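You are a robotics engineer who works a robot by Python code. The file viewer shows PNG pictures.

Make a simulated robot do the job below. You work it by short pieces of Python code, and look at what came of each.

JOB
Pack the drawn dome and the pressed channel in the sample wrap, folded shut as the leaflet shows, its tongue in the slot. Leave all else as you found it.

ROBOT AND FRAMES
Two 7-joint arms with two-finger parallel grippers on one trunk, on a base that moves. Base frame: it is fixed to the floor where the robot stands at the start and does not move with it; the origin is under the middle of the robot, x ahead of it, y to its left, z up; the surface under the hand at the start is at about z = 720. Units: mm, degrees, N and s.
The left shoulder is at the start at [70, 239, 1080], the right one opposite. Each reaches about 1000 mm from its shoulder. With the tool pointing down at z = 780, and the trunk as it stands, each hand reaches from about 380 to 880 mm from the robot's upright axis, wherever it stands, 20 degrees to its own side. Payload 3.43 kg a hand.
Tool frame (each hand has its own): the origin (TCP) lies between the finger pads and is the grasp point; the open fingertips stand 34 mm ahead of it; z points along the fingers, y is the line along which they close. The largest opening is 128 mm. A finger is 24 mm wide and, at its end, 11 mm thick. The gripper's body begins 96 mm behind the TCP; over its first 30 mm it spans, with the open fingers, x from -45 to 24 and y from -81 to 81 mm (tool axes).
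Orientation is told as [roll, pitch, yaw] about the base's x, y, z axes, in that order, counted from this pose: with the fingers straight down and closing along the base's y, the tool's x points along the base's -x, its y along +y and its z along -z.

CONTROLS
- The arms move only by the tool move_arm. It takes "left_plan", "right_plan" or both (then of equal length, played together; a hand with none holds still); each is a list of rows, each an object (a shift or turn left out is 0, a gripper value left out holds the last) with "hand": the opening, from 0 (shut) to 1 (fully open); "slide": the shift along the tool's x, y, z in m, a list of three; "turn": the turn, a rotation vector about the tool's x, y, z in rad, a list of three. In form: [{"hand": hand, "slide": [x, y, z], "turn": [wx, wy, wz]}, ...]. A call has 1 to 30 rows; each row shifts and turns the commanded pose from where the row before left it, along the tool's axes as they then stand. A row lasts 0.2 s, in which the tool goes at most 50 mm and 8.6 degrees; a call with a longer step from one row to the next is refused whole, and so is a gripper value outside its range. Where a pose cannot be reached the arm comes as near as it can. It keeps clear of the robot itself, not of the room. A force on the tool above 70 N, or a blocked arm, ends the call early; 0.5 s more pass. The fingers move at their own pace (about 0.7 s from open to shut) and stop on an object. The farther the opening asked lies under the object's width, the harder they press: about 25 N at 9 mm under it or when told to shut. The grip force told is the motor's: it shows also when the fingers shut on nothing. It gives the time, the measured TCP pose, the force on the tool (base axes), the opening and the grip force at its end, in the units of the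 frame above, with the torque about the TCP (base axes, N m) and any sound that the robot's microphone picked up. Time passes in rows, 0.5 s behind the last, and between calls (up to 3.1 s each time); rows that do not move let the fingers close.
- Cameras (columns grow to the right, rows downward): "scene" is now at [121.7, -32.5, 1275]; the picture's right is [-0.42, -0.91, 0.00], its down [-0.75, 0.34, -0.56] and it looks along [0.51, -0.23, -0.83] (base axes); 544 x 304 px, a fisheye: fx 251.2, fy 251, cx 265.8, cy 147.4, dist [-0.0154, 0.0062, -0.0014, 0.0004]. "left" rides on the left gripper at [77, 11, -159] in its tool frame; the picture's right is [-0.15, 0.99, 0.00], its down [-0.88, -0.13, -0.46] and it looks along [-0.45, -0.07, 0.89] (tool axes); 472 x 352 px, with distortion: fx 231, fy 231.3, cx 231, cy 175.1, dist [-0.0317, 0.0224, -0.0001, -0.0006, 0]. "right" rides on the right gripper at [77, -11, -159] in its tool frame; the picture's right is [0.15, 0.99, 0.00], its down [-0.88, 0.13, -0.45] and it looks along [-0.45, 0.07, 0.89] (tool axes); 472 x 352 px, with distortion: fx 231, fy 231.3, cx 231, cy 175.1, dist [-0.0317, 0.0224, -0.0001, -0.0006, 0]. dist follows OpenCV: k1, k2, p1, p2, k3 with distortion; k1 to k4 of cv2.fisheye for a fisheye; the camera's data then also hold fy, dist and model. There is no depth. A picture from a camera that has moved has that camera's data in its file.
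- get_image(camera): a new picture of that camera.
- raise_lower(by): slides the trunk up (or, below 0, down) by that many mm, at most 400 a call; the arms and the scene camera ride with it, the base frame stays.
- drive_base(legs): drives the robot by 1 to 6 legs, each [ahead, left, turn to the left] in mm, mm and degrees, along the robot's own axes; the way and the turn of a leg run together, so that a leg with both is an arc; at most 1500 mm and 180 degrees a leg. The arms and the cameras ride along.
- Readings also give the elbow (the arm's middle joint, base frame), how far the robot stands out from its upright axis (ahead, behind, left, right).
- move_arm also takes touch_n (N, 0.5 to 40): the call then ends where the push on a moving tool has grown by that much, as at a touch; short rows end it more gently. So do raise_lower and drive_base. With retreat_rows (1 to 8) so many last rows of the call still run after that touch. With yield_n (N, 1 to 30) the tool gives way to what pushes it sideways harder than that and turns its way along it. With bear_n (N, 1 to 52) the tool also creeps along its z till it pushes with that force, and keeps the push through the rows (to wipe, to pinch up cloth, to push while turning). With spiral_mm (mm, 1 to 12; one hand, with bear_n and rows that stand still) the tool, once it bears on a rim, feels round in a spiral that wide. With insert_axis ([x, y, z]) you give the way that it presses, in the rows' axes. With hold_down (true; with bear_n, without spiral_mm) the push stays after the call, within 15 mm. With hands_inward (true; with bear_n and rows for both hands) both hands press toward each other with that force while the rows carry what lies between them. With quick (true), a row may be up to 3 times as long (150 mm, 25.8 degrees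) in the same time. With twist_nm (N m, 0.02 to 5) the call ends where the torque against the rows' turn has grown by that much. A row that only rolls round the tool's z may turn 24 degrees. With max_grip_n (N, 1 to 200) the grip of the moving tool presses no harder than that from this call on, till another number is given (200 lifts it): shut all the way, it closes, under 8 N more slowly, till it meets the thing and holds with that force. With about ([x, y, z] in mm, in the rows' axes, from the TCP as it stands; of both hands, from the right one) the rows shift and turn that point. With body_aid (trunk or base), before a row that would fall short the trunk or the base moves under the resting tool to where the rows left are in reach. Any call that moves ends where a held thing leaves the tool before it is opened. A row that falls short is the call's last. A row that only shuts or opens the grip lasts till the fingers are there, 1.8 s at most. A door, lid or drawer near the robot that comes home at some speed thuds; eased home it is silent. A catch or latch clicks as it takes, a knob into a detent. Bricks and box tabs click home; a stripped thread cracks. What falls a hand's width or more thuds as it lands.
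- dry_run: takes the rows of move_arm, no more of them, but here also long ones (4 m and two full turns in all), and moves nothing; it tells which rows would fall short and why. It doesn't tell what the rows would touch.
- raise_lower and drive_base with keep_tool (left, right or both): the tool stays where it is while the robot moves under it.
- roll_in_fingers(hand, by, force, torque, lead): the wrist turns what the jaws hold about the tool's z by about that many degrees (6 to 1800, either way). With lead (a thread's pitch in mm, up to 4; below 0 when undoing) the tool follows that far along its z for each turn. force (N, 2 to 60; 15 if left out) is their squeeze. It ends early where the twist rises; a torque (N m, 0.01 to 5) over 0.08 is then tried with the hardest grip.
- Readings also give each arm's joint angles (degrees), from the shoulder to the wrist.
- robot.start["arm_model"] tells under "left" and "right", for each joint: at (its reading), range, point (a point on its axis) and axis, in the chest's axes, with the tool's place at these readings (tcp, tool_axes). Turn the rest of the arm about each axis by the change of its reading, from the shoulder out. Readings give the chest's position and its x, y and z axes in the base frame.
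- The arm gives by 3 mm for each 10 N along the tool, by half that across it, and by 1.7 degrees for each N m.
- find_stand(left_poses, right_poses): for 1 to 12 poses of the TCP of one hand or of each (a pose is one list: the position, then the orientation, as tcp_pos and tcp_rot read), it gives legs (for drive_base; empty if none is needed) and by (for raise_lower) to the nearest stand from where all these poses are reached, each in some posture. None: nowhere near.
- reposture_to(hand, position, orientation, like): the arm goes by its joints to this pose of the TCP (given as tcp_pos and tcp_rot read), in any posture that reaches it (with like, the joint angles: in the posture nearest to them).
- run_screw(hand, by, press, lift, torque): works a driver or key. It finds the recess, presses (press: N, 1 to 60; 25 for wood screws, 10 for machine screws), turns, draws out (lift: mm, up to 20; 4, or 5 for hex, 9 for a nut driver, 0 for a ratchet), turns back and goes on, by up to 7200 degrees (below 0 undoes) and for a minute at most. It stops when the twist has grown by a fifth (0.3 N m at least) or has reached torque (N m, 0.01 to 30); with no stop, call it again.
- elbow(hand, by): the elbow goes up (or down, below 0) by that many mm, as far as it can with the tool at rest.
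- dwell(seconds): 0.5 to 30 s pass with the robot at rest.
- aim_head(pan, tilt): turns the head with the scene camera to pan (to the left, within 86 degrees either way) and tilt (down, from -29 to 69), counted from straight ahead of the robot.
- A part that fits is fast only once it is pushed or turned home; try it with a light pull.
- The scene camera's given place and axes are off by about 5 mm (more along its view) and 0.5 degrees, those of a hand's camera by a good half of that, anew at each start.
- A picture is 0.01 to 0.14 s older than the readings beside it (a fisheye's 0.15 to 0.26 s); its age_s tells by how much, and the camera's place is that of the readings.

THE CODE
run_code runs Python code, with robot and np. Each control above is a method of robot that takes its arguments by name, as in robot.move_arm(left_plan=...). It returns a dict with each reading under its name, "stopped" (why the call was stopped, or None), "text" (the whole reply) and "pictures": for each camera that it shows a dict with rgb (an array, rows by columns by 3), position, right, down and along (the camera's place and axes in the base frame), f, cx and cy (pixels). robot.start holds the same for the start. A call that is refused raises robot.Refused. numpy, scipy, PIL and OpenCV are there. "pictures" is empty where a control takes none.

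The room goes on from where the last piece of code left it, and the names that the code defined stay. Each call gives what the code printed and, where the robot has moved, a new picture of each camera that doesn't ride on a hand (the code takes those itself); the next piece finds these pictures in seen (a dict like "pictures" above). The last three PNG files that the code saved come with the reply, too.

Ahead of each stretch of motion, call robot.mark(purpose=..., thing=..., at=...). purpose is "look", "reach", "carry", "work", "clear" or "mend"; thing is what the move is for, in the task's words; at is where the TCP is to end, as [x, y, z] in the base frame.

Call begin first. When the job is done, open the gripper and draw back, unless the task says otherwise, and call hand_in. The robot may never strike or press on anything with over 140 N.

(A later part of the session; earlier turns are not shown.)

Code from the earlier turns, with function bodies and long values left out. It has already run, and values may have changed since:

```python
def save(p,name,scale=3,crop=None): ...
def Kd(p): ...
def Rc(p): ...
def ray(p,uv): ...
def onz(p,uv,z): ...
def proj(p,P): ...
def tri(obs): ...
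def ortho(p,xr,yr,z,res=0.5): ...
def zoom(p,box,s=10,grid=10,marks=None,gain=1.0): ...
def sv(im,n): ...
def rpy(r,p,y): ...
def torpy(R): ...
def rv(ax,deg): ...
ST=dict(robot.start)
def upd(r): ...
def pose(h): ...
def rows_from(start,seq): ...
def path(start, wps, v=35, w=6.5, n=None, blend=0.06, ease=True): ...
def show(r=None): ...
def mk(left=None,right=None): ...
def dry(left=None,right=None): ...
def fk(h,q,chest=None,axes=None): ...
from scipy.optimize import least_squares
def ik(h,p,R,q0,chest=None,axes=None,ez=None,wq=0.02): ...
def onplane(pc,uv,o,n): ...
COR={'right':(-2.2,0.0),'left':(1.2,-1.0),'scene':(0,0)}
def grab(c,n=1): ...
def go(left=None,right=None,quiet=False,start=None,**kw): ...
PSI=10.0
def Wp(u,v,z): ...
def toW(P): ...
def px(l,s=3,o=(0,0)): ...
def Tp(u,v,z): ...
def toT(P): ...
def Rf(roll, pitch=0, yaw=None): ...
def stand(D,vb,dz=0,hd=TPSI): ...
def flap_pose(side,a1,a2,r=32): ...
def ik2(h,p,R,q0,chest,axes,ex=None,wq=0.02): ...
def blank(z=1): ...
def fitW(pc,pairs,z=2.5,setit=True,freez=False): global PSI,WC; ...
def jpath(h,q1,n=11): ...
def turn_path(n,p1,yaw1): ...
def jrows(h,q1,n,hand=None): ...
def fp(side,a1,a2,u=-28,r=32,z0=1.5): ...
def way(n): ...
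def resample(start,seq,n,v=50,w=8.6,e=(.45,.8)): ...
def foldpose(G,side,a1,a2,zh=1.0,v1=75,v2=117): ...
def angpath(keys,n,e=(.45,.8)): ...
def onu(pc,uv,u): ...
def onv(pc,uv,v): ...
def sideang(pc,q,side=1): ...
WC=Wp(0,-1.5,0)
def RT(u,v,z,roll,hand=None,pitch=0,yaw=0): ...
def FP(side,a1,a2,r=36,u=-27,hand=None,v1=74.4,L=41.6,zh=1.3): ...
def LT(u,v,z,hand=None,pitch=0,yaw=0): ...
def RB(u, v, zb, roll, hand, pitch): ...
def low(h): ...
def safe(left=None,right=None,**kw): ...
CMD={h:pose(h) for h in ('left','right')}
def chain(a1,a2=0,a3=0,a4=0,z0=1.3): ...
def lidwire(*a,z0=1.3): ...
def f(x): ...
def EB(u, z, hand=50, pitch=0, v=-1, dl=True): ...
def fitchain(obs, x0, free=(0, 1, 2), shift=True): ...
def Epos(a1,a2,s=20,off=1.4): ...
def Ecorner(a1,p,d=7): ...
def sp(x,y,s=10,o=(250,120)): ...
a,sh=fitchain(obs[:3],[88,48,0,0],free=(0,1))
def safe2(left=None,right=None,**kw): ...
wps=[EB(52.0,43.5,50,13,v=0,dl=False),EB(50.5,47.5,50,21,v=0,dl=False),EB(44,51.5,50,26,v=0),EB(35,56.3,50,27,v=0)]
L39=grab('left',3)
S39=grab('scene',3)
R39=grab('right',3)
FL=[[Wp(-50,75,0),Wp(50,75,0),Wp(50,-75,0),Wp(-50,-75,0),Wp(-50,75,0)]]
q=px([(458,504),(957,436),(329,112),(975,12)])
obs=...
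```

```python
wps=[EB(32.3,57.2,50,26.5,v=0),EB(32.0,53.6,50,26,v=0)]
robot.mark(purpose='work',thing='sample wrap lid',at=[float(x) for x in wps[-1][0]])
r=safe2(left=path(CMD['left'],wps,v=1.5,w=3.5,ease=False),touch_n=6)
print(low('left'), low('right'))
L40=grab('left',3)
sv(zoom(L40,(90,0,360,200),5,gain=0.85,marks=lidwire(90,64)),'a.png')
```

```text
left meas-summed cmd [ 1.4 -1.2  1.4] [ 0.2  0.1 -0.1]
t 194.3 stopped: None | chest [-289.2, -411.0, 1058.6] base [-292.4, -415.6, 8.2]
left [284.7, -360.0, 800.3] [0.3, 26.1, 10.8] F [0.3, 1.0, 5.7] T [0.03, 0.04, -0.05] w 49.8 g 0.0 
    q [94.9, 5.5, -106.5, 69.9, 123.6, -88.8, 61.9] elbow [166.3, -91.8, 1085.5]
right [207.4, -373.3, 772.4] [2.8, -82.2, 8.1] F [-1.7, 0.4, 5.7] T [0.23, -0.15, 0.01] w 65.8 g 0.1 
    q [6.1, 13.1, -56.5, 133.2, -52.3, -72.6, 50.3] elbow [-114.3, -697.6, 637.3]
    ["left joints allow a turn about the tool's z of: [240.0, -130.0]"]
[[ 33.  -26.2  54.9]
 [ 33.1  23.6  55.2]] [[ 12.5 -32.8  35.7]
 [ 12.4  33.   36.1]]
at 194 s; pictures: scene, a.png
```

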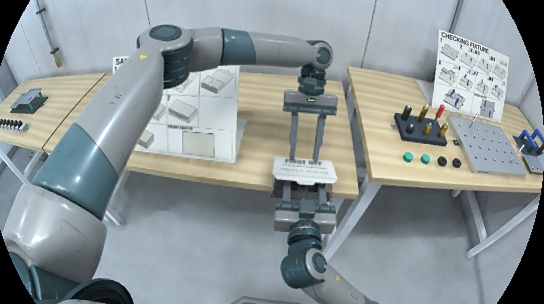

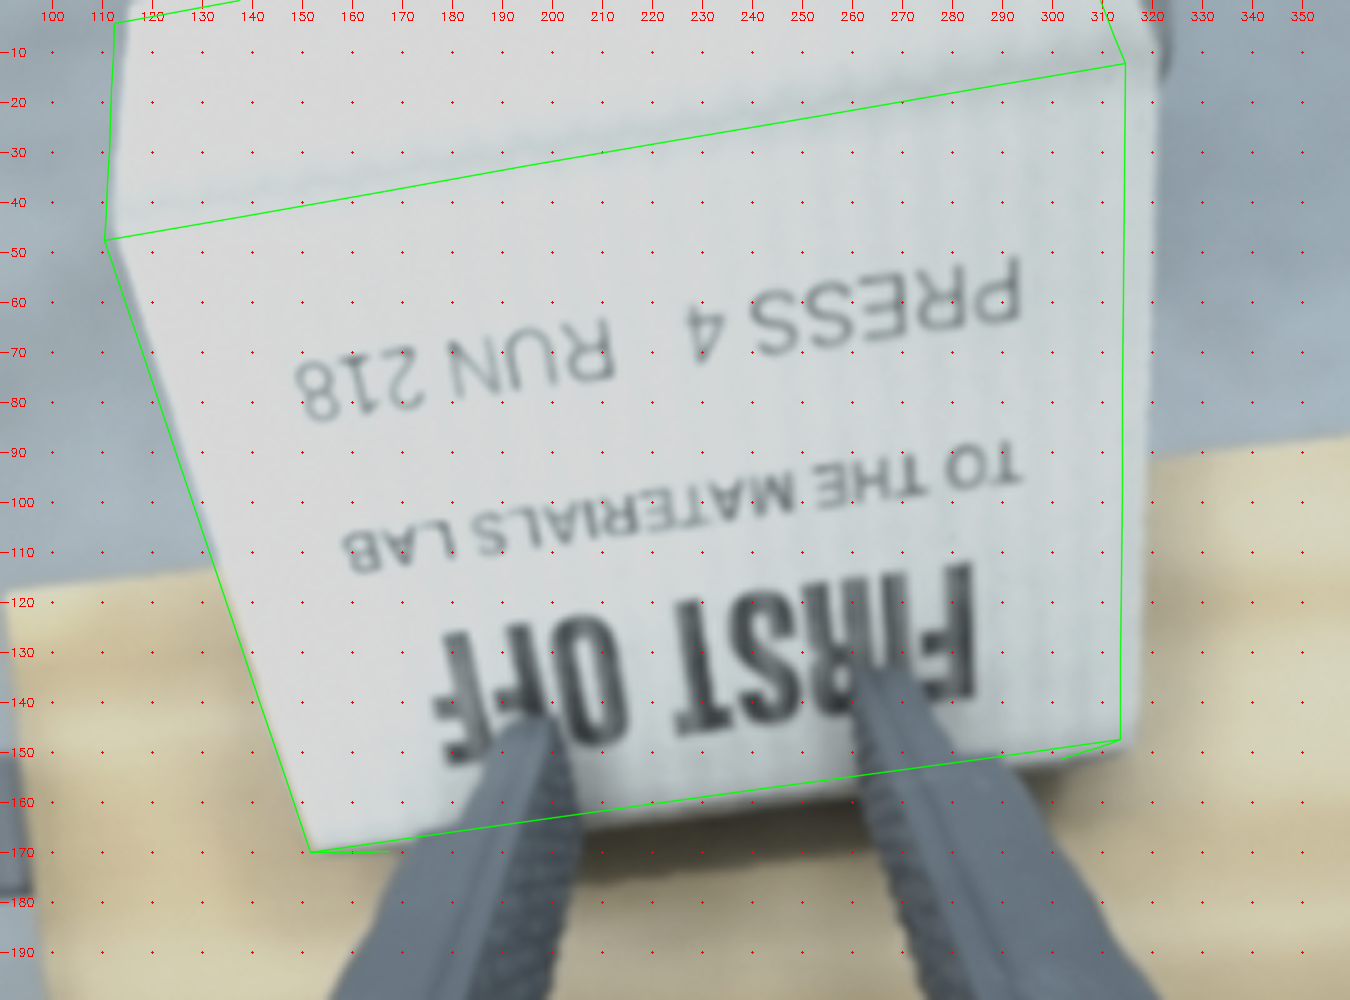

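```python
def RS(u,z,w,p,v=10,roll=90):   # by the lower finger's inner tip edge; p = pitch up
    a=np.radians(p); return RT(u-w/2*np.sin(a),v,z+w/2*np.cos(a),roll,w,-p)
def RL(u,z,w,p,v=10):   # by the lower finger's outer (lower) tip edge
    a=np.radians(p); return RS(u-11*np.sin(a),z+11*np.cos(a),w,p,v)
def jaws():
    p,R=pose('right'); w=ST['right_grip_width']/2; s=np.sign(R[2,1])
    return dict(Lc=toW(p+R@[0,-s*(w+11),34]),S=toW(p+R@[0,-s*w,34]),K=toW(p+R@[0,s*w,34]))
wps1=[RB(8,0,38.2,180,65,8),RB(-10,0,41,180,65,8),RB(-50,0,46,180,65,7),RB(-82,0,48,180,65,4)]
wps2=[RT(-97,2,62,165,22,-2),RL(-100,50,22,20)]
pa=path(pose('right'),wps1+wps2,v=14,w=7.5,blend=0.03); print(len(pa)); dry(right=pa)
r=robot.dry_run(**mk(None,pa)); assert 'every row' in r['text']
robot.mark(purpose='work',thing='sample wrap lid',at=[float(x) for x in pose('left')[0]])
r=upd(robot.move_arm(left_plan=[{'slide':[0,0,0]}],bear_n=7,hold_down=True)); show(r); CMD['left']=pose('left'); print(low('left'))
pa=path(pose('right'),wps1+wps2,v=14,w=7.5,blend=0.03)
robot.mark(purpose='reach',thing='sample wrap tongue',at=[float(x) for x in wps2[-1][0]])
r=safe(right=pa)
print(low('left'), jaws())
L41=grab('left',3); S41=grab('scene',3); R41=grab('right',3)
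sv(zoom(L41,(0,0,472,352),3,marks=lidwire(90,64)),'a.png'); sv(zoom(S41,(250,130,360,230),10,marks=FL),'c.png'); sv(zoom(R41,(0,0,472,352),3),'b.png')
```

```text
22
every row is in reach
t 194.7 stopped: None | chest [-289.0, -410.1, 1058.2] base [-292.4, -415.6, 8.2]
left [284.8, -360.0, 800.3] [0.3, 26.3, 10.8] F [1.8, 0.6, 6.3] T [-0.01, 0.05, -0.06] w 49.8 g 0.0 
    q [94.8, 5.5, -106.5, 69.8, 123.6, -88.9, 61.9] elbow [166.1, -91.9, 1082.6]
right [207.4, -373.3, 772.4] [2.8, -82.2, 8.1] F [-1.3, 0.1, 6.1] T [0.25, -0.13, 0.05] w 65.2 g 0.0 
    q [6.1, 13.1, -56.5, 133.2, -52.3, -72.6, 50.3] elbow [-114.3, -697.6, 637.3]
    ["left joints allow a turn about the tool's z of: [240.0, -130.0]"]
[[ 33.1 -26.2  55. ]
 [ 33.2  23.6  55.3]]
right meas-summed cmd [ 0.2 -0.5 -1.3] [-0.3  0.3  0. ]
t 199.5 stopped: None | chest [-289.1, -410.8, 1059.3] base [-292.4, -415.7, 8.2]
left [282.9, -358.7, 797.5] [0.3, 25.9, 10.8] F [1.9, 0.1, 6.3] T [-0.05, 0.04, 0.02] w 49.8 g 0.1 
    q [94.8, 5.7, -106.6, 70.5, 123.2, -88.3, 62.3] elbow [166.9, -91.5, 1085.0]
right [88.2, -385.6, 778.2] [-109.7, 0.2, 100.7] F [-0.5, 0.6, 0.2] T [0.02, -0.04, 0.0] w 23.7 g 0.1 
    q [-2.3, 20.7, -72.3, 124.6, -102.0, -68.4, -8.1] elbow [-178.1, -758.1, 647.5]
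    ["right joints allow a turn about the tool's z of: [180.0, -180.0]"]
[[ 31.6 -24.6  52. ]
 [ 31.7  25.2  52.3]] {'Lc': array([-99.3,  10.1,  48.1]), 'S': array([-103. ,   10.1,   58.5]), 'K': array([-111. ,   10.2,   80.8])}
at 199 s; pictures: scene, a.png, c.png, b.png
```

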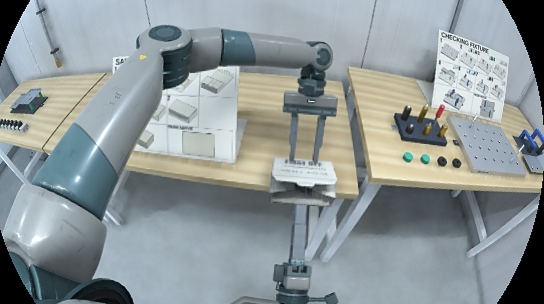

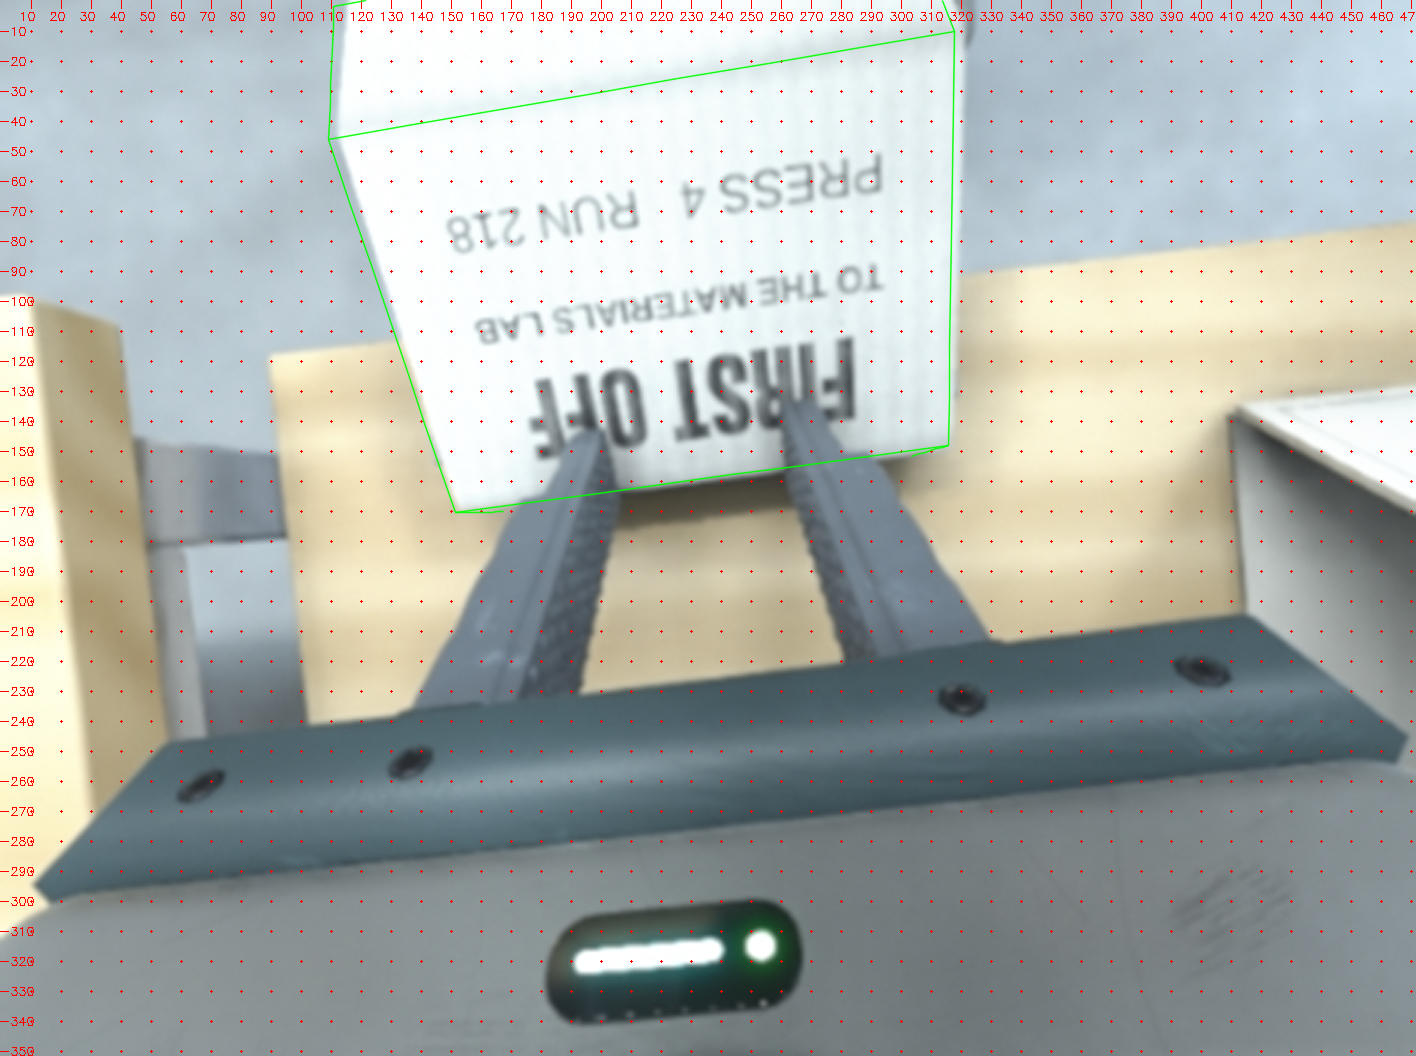

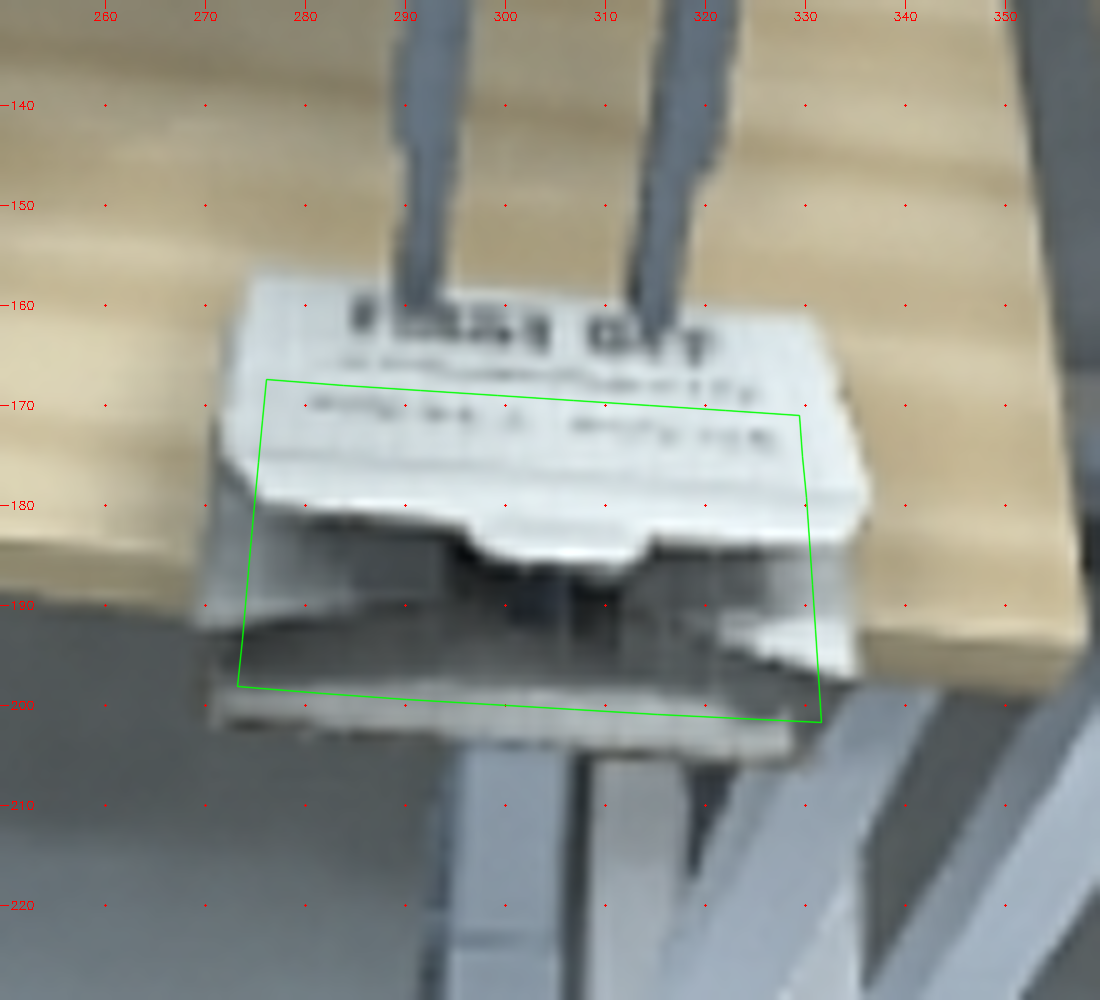

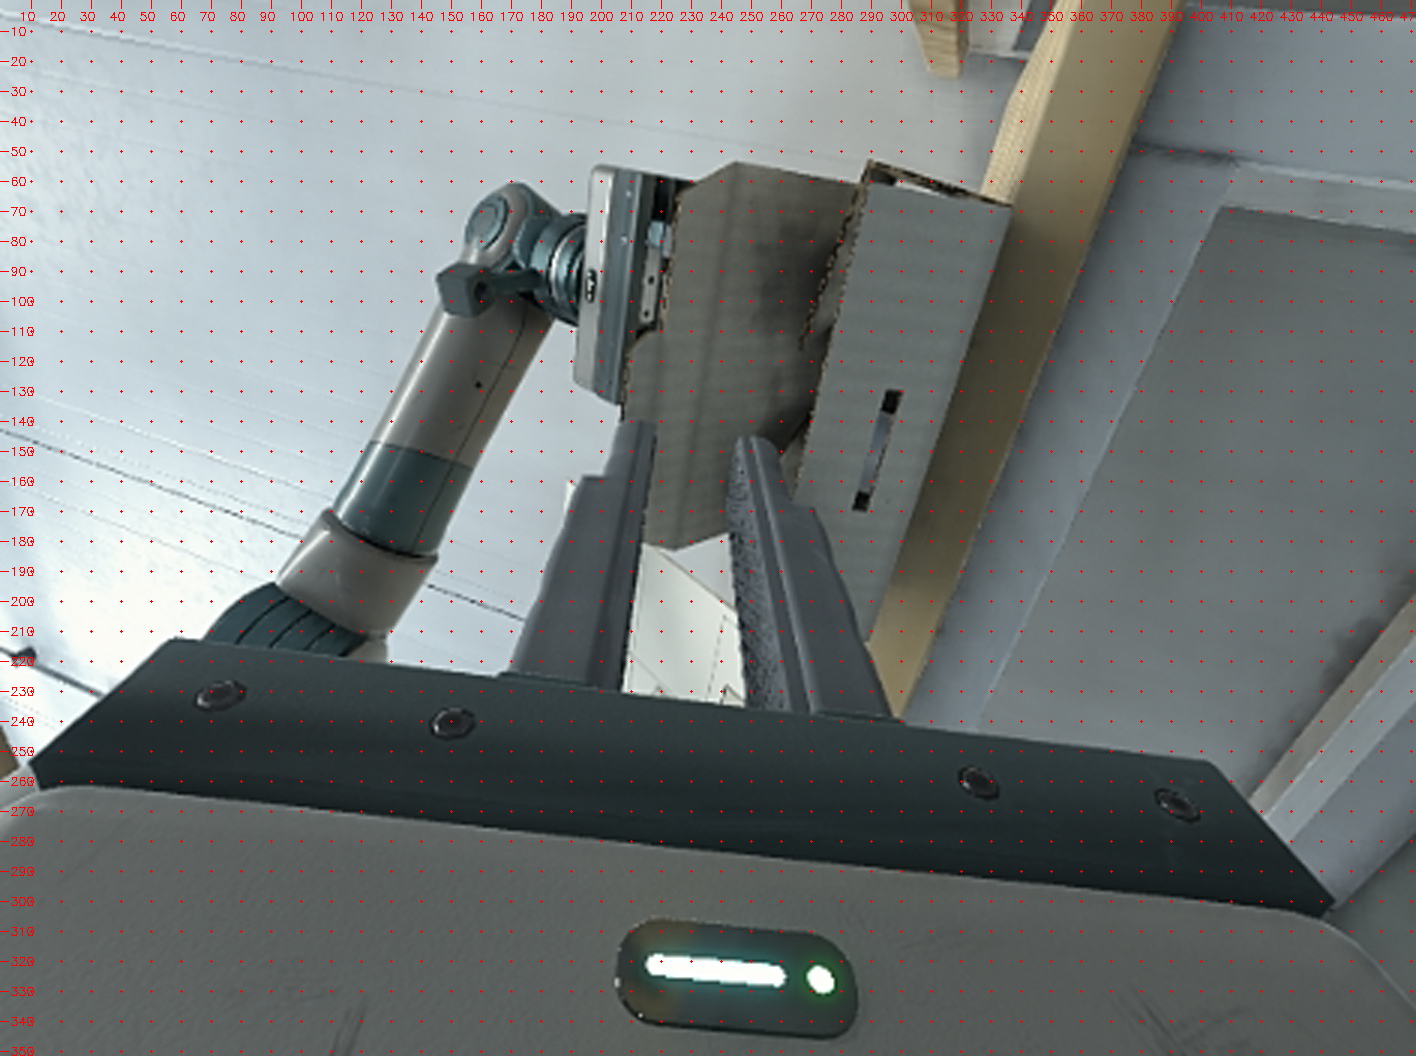

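```python
print(WC,PSI)
def frontwire(b,du=0,dv=0,z0=1.3):
    a=np.radians(b); F=lambda s,v:Wp(-50+du-s*np.cos(a)-.7*np.sin(a),v+dv,z0+s*np.sin(a)-.7*np.cos(a))
    return [[F(0,75),F(43,75),F(43,-75),F(0,-75),F(0,75)],[F(16.7,21),F(22.7,21),F(22.7,-21),F(16.7,-21),F(16.7,21)]]
def rot(im): return np.ascontiguousarray(np.rot90(im,-1))
sv(zoom(R41,(190,35,360,235),6,gain=1.5,marks=frontwire(63)),'b.png')
sv(zoom(S41,(260,150,345,215),14,gain=1.3),'c.png')
```

```text
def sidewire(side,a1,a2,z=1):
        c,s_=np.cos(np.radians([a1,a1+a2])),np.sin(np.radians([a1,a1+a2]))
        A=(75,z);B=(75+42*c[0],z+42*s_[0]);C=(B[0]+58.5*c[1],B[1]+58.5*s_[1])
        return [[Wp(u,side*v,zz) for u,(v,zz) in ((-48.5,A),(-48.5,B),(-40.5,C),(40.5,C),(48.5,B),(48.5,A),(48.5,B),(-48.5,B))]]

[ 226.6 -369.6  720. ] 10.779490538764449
at 199 s; pictures: b.png, c.png
```

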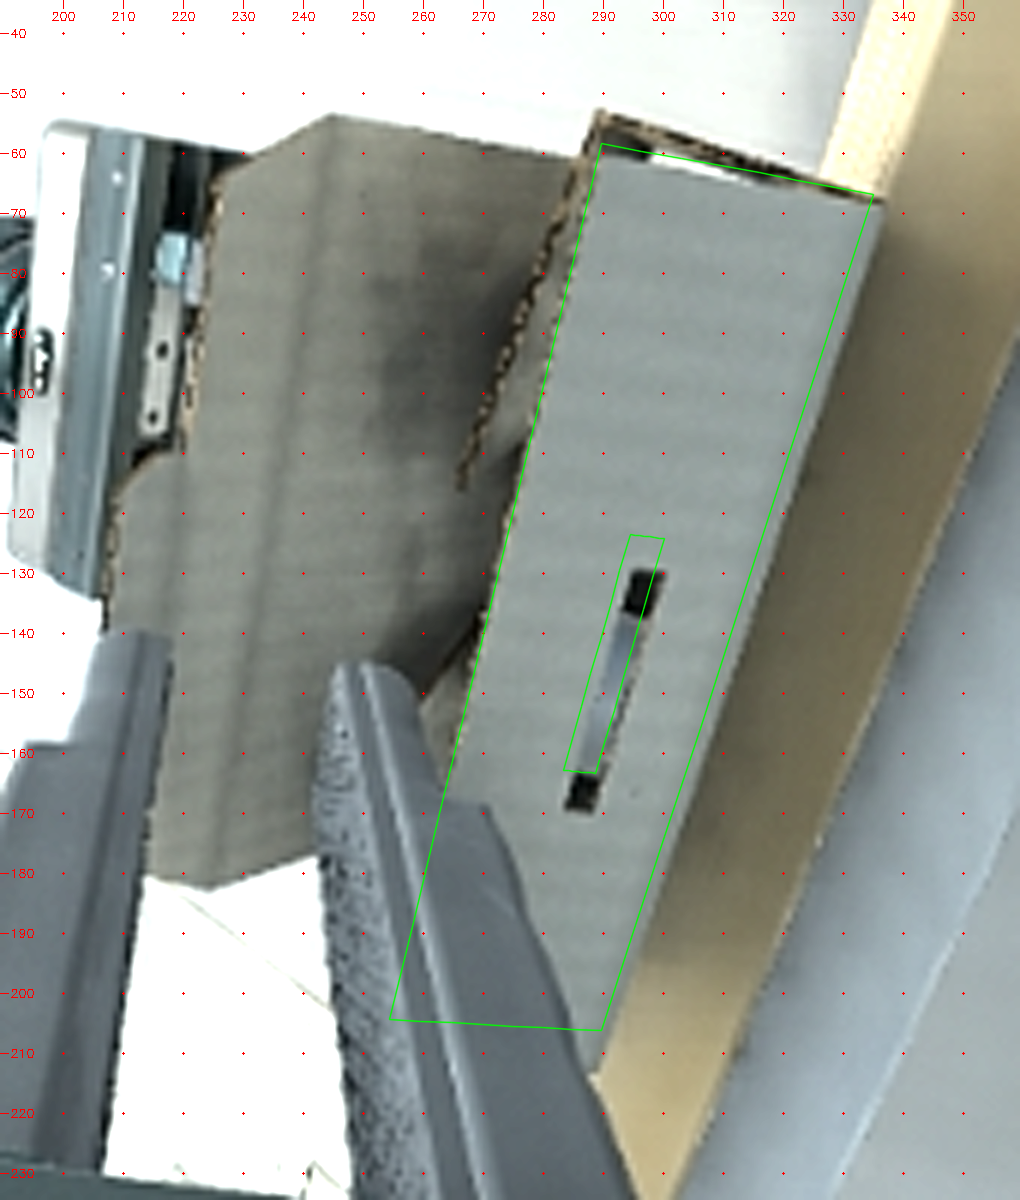

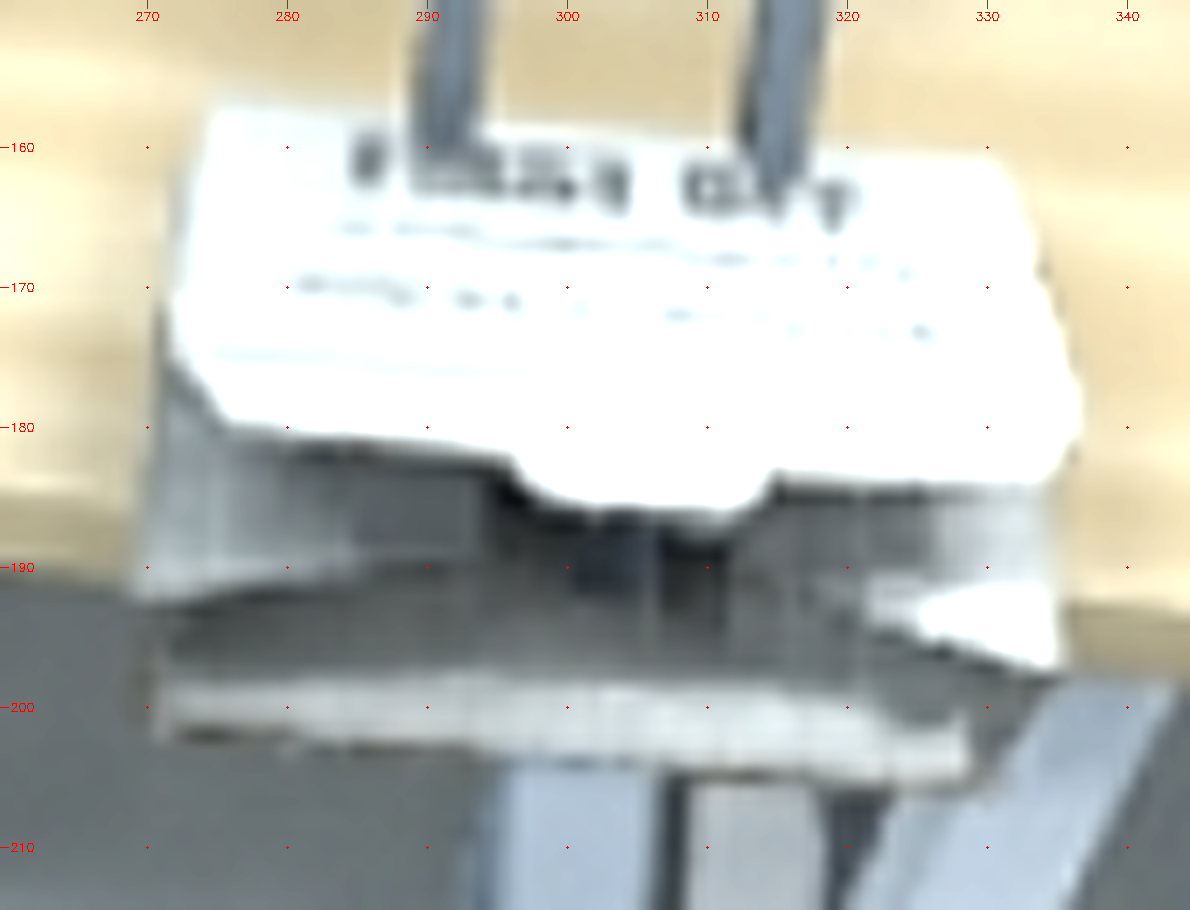

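```python
def BoxP(x,u,v,z):  # x: du,dv,dpsi,dz
    c,s=np.cos(np.radians(x[2])),np.sin(np.radians(x[2])); return Wp(x[0]+c*u-s*v,x[1]+s*u+c*v,z+x[3])
def Fpt(b,s,v,z0=1.3):
    a=np.radians(b); return (-50-s*np.cos(a)-.7*np.sin(a),v,z0+s*np.sin(a)-.7*np.cos(a))
def Spt(side,a1,a2,k,u,z=1.3):
    c,s_=np.cos(np.radians([a1,a1+a2])),np.sin(np.radians([a1,a1+a2])); B=(75+41.6*c[0],z+41.6*s_[0]); C=(B[0]+58.5*c[1],B[1]+58.5*s_[1]); v,zz=(B,C)[k]; return (u,side*v,zz)
def Cpt(a,i,v): P=chain(*a); return (P[i][0],v,P[i][1])
SO=np.array([1.8,1.3])
def fitgen(obs,x0,names,pri=None):
    def f(x):
        d=dict(zip(names,x)); bx=[d.get(k,0) for k in ('du','dv','dpsi','dz')]
        e=np.concatenate([proj(pc,[BoxP(bx,*fn(d))])[0]-np.array(uv) for pc,uv,fn in obs])
        return np.r_[e,[(d[k]-m)/s for k,(m,s) in (pri or {}).items()]]
    s=least_squares(f,x0); d=dict(zip(names,s.x)); sd=np.sqrt(np.diag(np.linalg.pinv(s.jac.T@s.jac)))*.6
    print({k:(round(v,1),round(e,1)) for (k,v),e in zip(d.items(),sd)}); print('res',s.fun[:2*len(obs)].reshape(-1,2).round(1).tolist()); return d
obs=[(R41,(336.8,68.2),lambda d:Fpt(d['b'],0,-75)),(R41,(289,60.5),lambda d:Fpt(d['b'],43,-75)),
(R41,(294.8,129.3),lambda d:Fpt(d['b'],22.7,-21)),(R41,(300.2,129.7),lambda d:Fpt(d['b'],16.7,-21)),(R41,(283.8,169.2),lambda d:Fpt(d['b'],22.7,21)),(R41,(288.7,169.8),lambda d:Fpt(d['b'],16.7,21)),
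(R41,(289.3,53.5),lambda d:Spt(-1,d['r1'],d['r2'],0,-48.5)),(R41,(266,116),lambda d:Spt(-1,d['r1'],d['r2'],1,-40.5)),
(S41,SO+(335.3,197.6),lambda d:Spt(-1,d['r1'],d['r2'],0,-48.5)),(S41,SO+(268.8,192.6),lambda d:Spt(1,d['l1'],d['l2'],0,-48.5)),(S41,SO+(293.7,189.4),lambda d:Spt(1,d['l1'],d['l2'],1,-40.5)),
(S41,SO+(270.5,202),lambda d:Fpt(d['b'],0,75)),(S41,SO+(329,206),lambda d:Fpt(d['b'],0,-75)),
(R41,(244.8,53.3),lambda d:Cpt((d['a1'],d['a2']),2,-75.5)),(R41,(224.5,183),lambda d:Cpt((d['a1'],d['a2']),2,75.5)),(R41,(225.5,63),lambda d:Cpt((d['a1'],d['a2']),3,-64)),(R41,(220.5,109.5),lambda d:Cpt((d['a1'],d['a2']),3,-20)),
(S41,SO+(274.5,156.6),lambda d:Cpt((d['a1'],d['a2']),1,75.5)),(S41,SO+(331,160.6),lambda d:Cpt((d['a1'],d['a2']),1,-75.5)),(S41,SO+(305.5,185.6),lambda d:Cpt((d['a1'],d['a2']),4,0)),
(L41,(151.8,170.5),lambda d:Cpt((d['a1'],d['a2']),1,-75.5)),(L41,(317.5,149.5),lambda d:Cpt((d['a1'],d['a2']),1,75.5))]
D=fitgen(obs,[-10,0,0,0,63,80,80,85,85,78,76],['du','dv','dpsi','dz','b','r1','r2','l1','l2','a1','a2'],pri={'dz':(0,2)})
```

```text
{'du': (np.float64(-14.2), np.float64(0.6)), 'dv': (np.float64(1.2), np.float64(0.2)), 'dpsi': (np.float64(-0.4), np.float64(0.2)), 'dz': (np.float64(-1.1), np.float64(0.3)), 'b': (np.float64(60.1), np.float64(1.5)), 'r1': (np.float64(82.7), np.float64(0.5)), 'r2': (np.float64(88.2), np.float64(0.9)), 'l1': (np.float64(83.6), np.float64(1.4)), 'l2': (np.float64(89.5), np.float64(3.1)), 'a1': (np.float64(70.7), np.float64(0.9)), 'a2': (np.float64(83.3), np.float64(0.8))}
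res [[0.1, 0.4], [0.6, -0.4], [-0.5, -0.4], [0.0, -0.2], [-1.2, 0.7], [-0.5, 0.4], [-0.1, 0.2], [0.1, -0.3], [-0.1, -1.2], [0.0, -0.7], [-0.0, 0.0], [-0.1, -0.4], [0.5, -0.4], [0.7, -0.2], [-0.1, 0.1], [0.4, 0.2], [-0.6, 0.1], [-0.2, -0.5], [-0.5, -0.4], [0.3, -0.8], [1.5, -0.6], [-2.4, -0.4]]
at 199 s; pictures: none, as the robot has not moved
```

```python
p,R=pose('right')
for uv in [(207,140),(218,141),(201,158.5),(193,158.5),(178,195),(170,222),(258.5,148),(264,168.5),(271,169),(283,203),(295,237)]:
    P=np.array(onv(R41,uv,10.1-11)).reshape(3); P=P if abs(P[2])>400 else Wp(*P); print(uv,((P-p)@R).round(1))
```

```text
(207, 140) [ 11.1 -19.2  34.1]
(218, 141) [11.1 -9.5 35.7]
(201, 158.5) [ 11.1 -19.9  -7.4]
(193, 158.5) [ 11.1 -25.4  -9.4]
(178, 195) [ 11.2 -26.4 -57.9]
(170, 222) [ 11.2 -25.6 -79.8]
(258.5, 148) [10.9 26.7 32.8]
(264, 168.5) [11.  25.8 -9.5]
(271, 169) [10.9 31.1 -8.6]
(283, 203) [ 10.9  30.7 -52.4]
(295, 237) [ 10.9  30.5 -79.8]
at 199 s; pictures: none, as the robot has not moved
```

```python
wps=[RS(-100,22,16,6),RS(-90,9,16,0),RS(-68,8.5,16,0)]
robot.mark(purpose='work',thing='sample wrap front wall',at=[float(x) for x in wps[-1][0]])
r=safe2(right=path(CMD['right'],wps,v=12,w=5),quiet=True); print(jaws(),ST['right_force'])
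wps=[RS(-52,8.5,16,0)]
robot.mark(purpose='mend',thing='sample wrap',at=[float(x) for x in wps[-1][0]])
r=safe2(right=path(CMD['right'],wps,v=3,w=5,ease=False),touch_n=9)
print(low('left'), jaws())
L42=grab('left',3); S42=grab('scene',3); R42=grab('right',3)
sv(zoom(L42,(0,0,472,352),3,marks=lidwire(90,64)),'a.png'); sv(zoom(S42,(250,130,360,230),10,marks=FL),'c.png'); sv(rot(zoom(R42,(100,10,340,250),5,gain=1.2,marks=frontwire(90,dv=1.2))),'b.png')
```

```text
{'Lc': array([-68.8,   9.1,  -6. ]), 'S': array([-68.8,   9.2,   5. ]), 'K': array([-68.9,   9.2,  22.5])} [-1.1, 0.1, 1.0]
right meas-summed cmd [-3.  -2.9 -1.8] [-0.3 -0.1  0.1]
t 203.1 stopped: None | chest [-289.3, -410.5, 1058.5] base [-292.4, -415.7, 8.2]
left [284.1, -358.5, 800.0] [0.3, 25.8, 10.8] F [2.1, 1.3, 7.4] T [-0.04, -0.02, 0.01] w 49.8 g 0.0 
    q [94.8, 5.6, -106.5, 70.2, 123.2, -88.5, 62.2] elbow [165.4, -92.1, 1085.9]
right [137.3, -378.7, 734.7] [-90.0, 0.3, 100.9] F [-6.1, -1.2, 1.6] T [-0.01, -0.03, -0.07] w 17.3 g 0.1 
    q [-1.5, 17.7, -65.7, 128.5, -74.6, -68.2, -23.7] elbow [-170.9, -737.9, 641.3]
    ["right joints allow a turn about the tool's z of: [210.0, -160.0]"]
[[ 32.9 -24.6  54.5]
 [ 33.   25.2  54.7]] {'Lc': array([-55.5,   7.7,  -4.9]), 'S': array([-55.5,   7.8,   6.1]), 'K': array([-55.5,   7.9,  23.3])}
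at 203 s; pictures: scene, a.png, c.png, b.png
```

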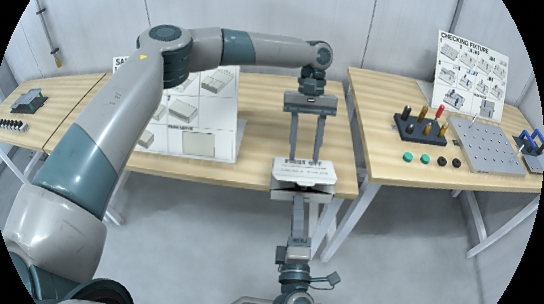

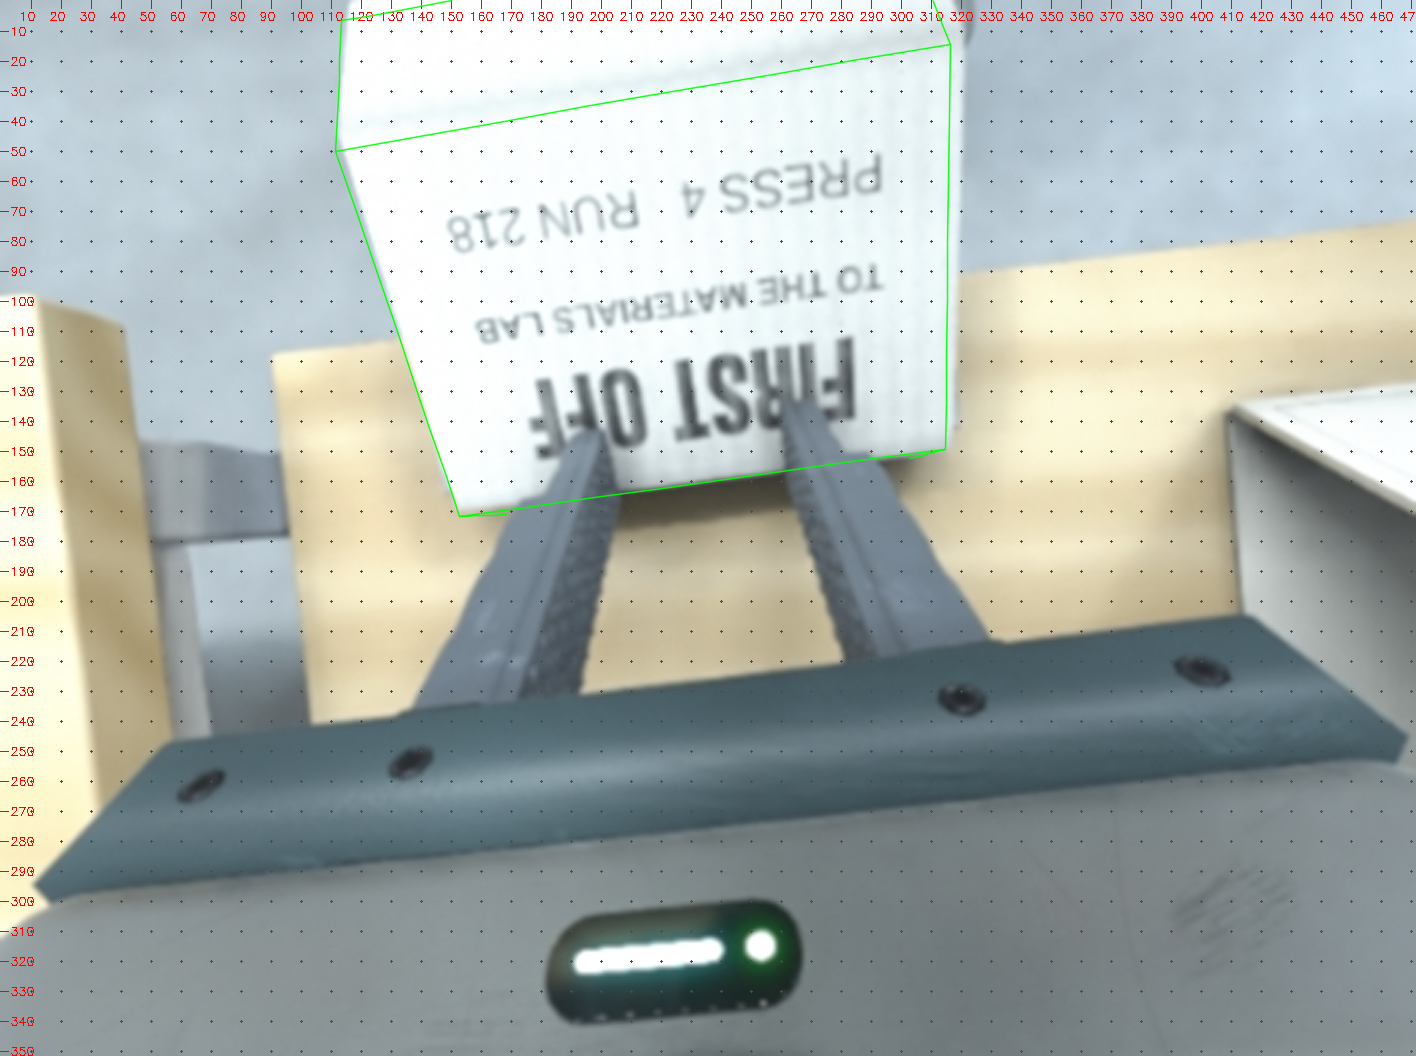

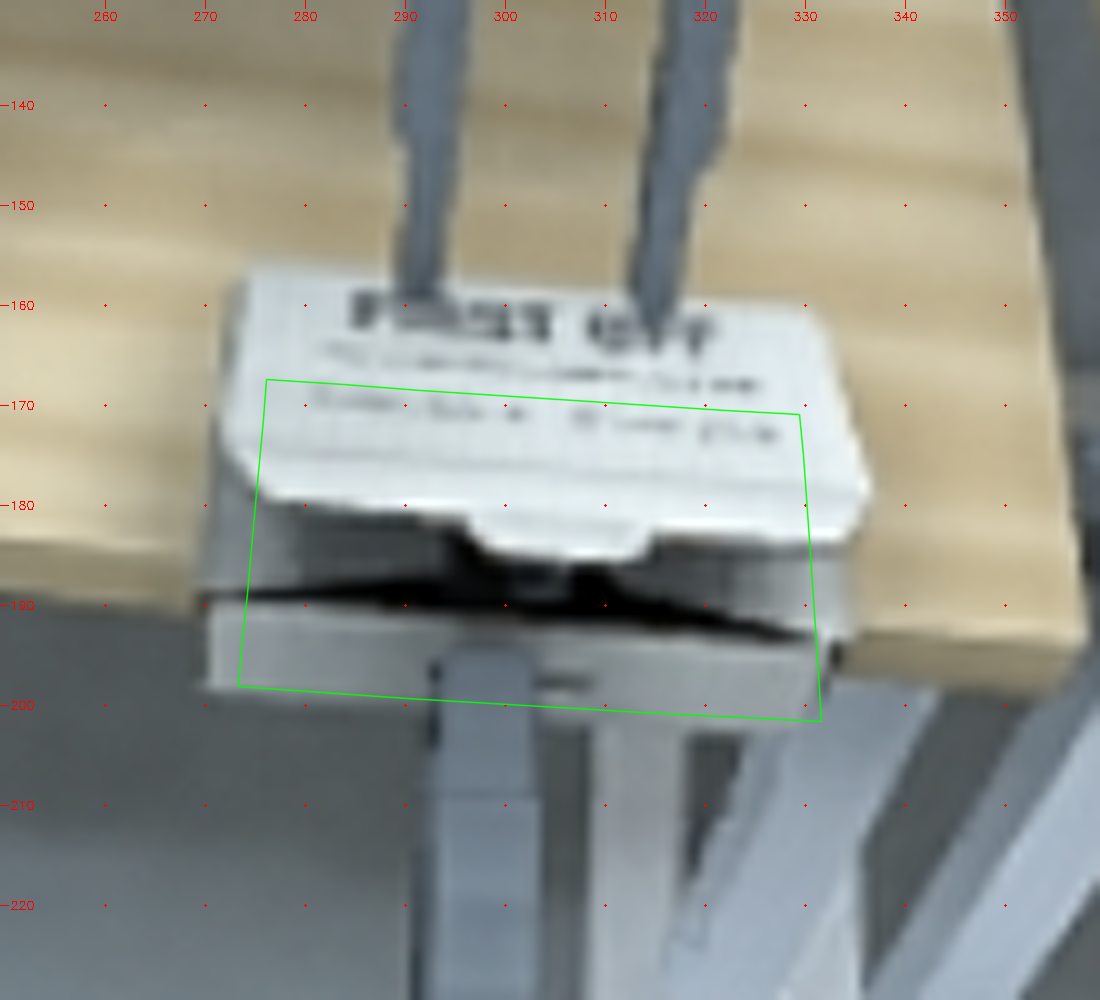

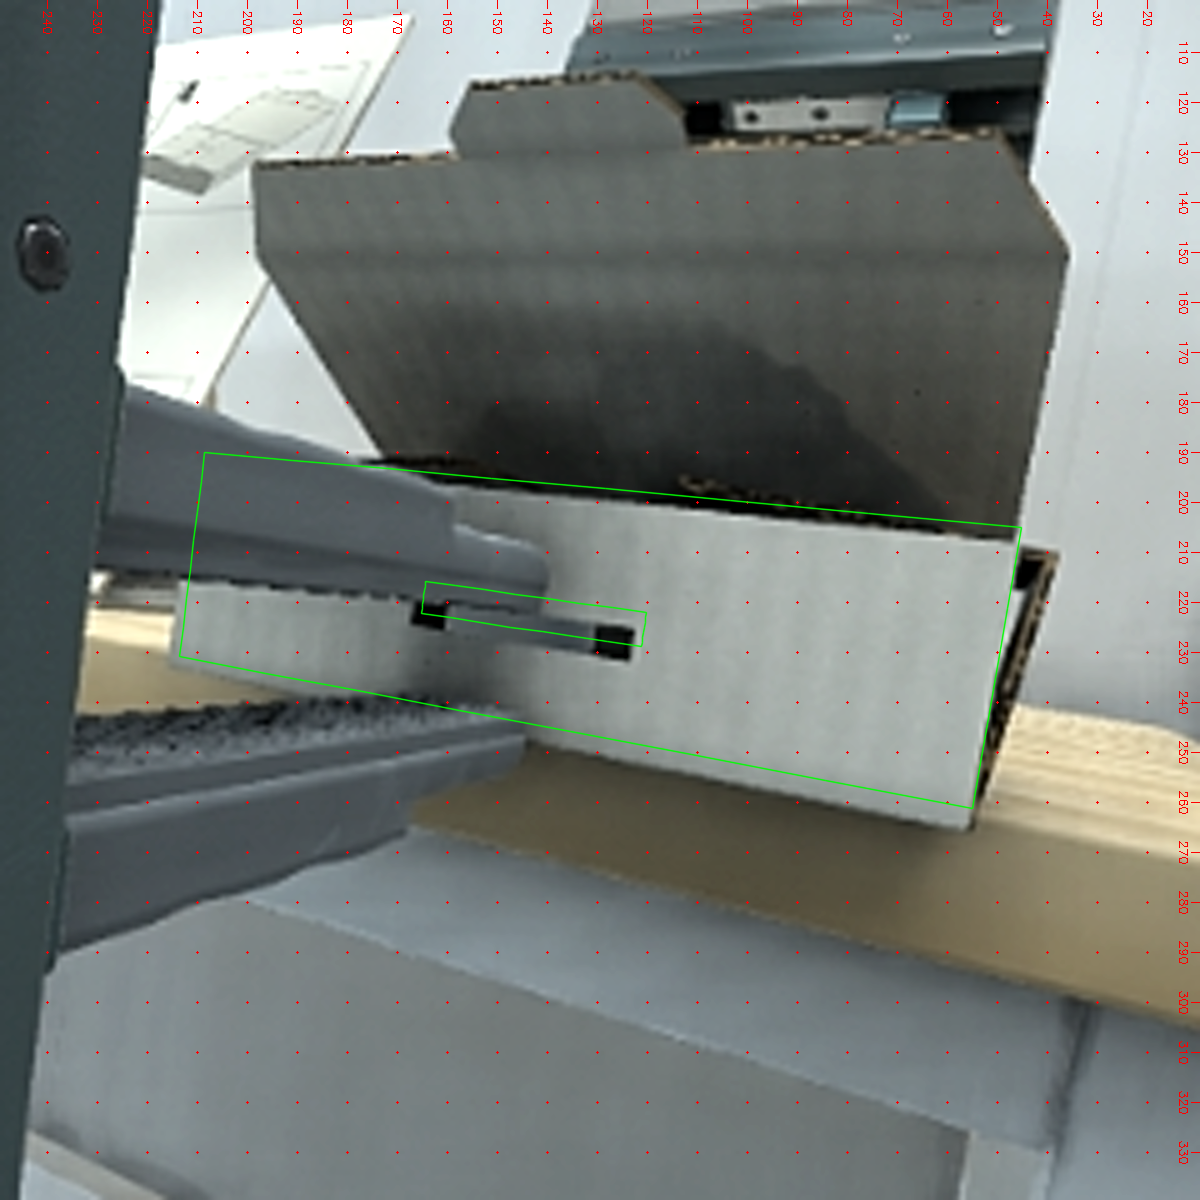

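```python
wps=[]
for p_,cu in [(17,49.8),(8,48.3),(-1.5,47.4)]:
    a=np.radians(p_); wps.append(EB(cu-20.5*np.cos(a),45.7+20.5*np.sin(a),50,p_,v=0.3))
robot.mark(purpose='work',thing='sample wrap lid',at=[float(x) for x in wps[-1][0]])
r=safe(left=path(pose('left'),wps,v=8,w=3.2),bear_n=10,hold_down=True)
print(low('left'), jaws(), COR)
L43=grab('left',3); S43=grab('scene',3); R43=grab('right',3)
sv(zoom(L43,(0,0,472,352),3),'a.png'); sv(zoom(S43,(250,130,360,230),10,marks=FL),'c.png'); sv(rot(zoom(R43,(160,10,300,250),6,gain=1.2)),'b.png')
```

```text
left meas-summed cmd [0. 0. 0.] [0. 0. 0.]
t 206.0 stopped: None | chest [-289.1, -410.4, 1058.5] base [-292.4, -415.7, 8.2]
left [263.4, -362.2, 800.5] [0.0, -1.7, 11.0] F [2.1, 0.5, 9.2] T [0.07, -0.02, -0.02] w 49.8 g 0.2 
    q [103.9, 9.7, -111.5, 99.3, 99.4, -69.3, 88.3] elbow [152.4, -65.1, 1154.2]
right [137.6, -377.0, 733.9] [-90.0, 0.3, 100.9] F [-2.9, -1.0, 1.0] T [0.0, -0.02, -0.07] w 17.3 g 0.1 
    q [-1.4, 17.7, -65.6, 128.4, -74.5, -68.1, -23.6] elbow [-169.7, -738.4, 640.9]
    ["left joints allow a turn about the tool's z of: [260.0, -100.0]"]
[[ 26.6 -24.6  46.2]
 [ 26.4  25.2  46.2]] {'Lc': array([-54.9,   9.3,  -5.7]), 'S': array([-54.9,   9.4,   5.3]), 'K': array([-54.9,   9.5,  22.5])} {'right': (-2.2, 0.0), 'left': (1.2, -1.0), 'scene': (0, 0)}
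at 206 s; pictures: scene, a.png, c.png, b.png
```

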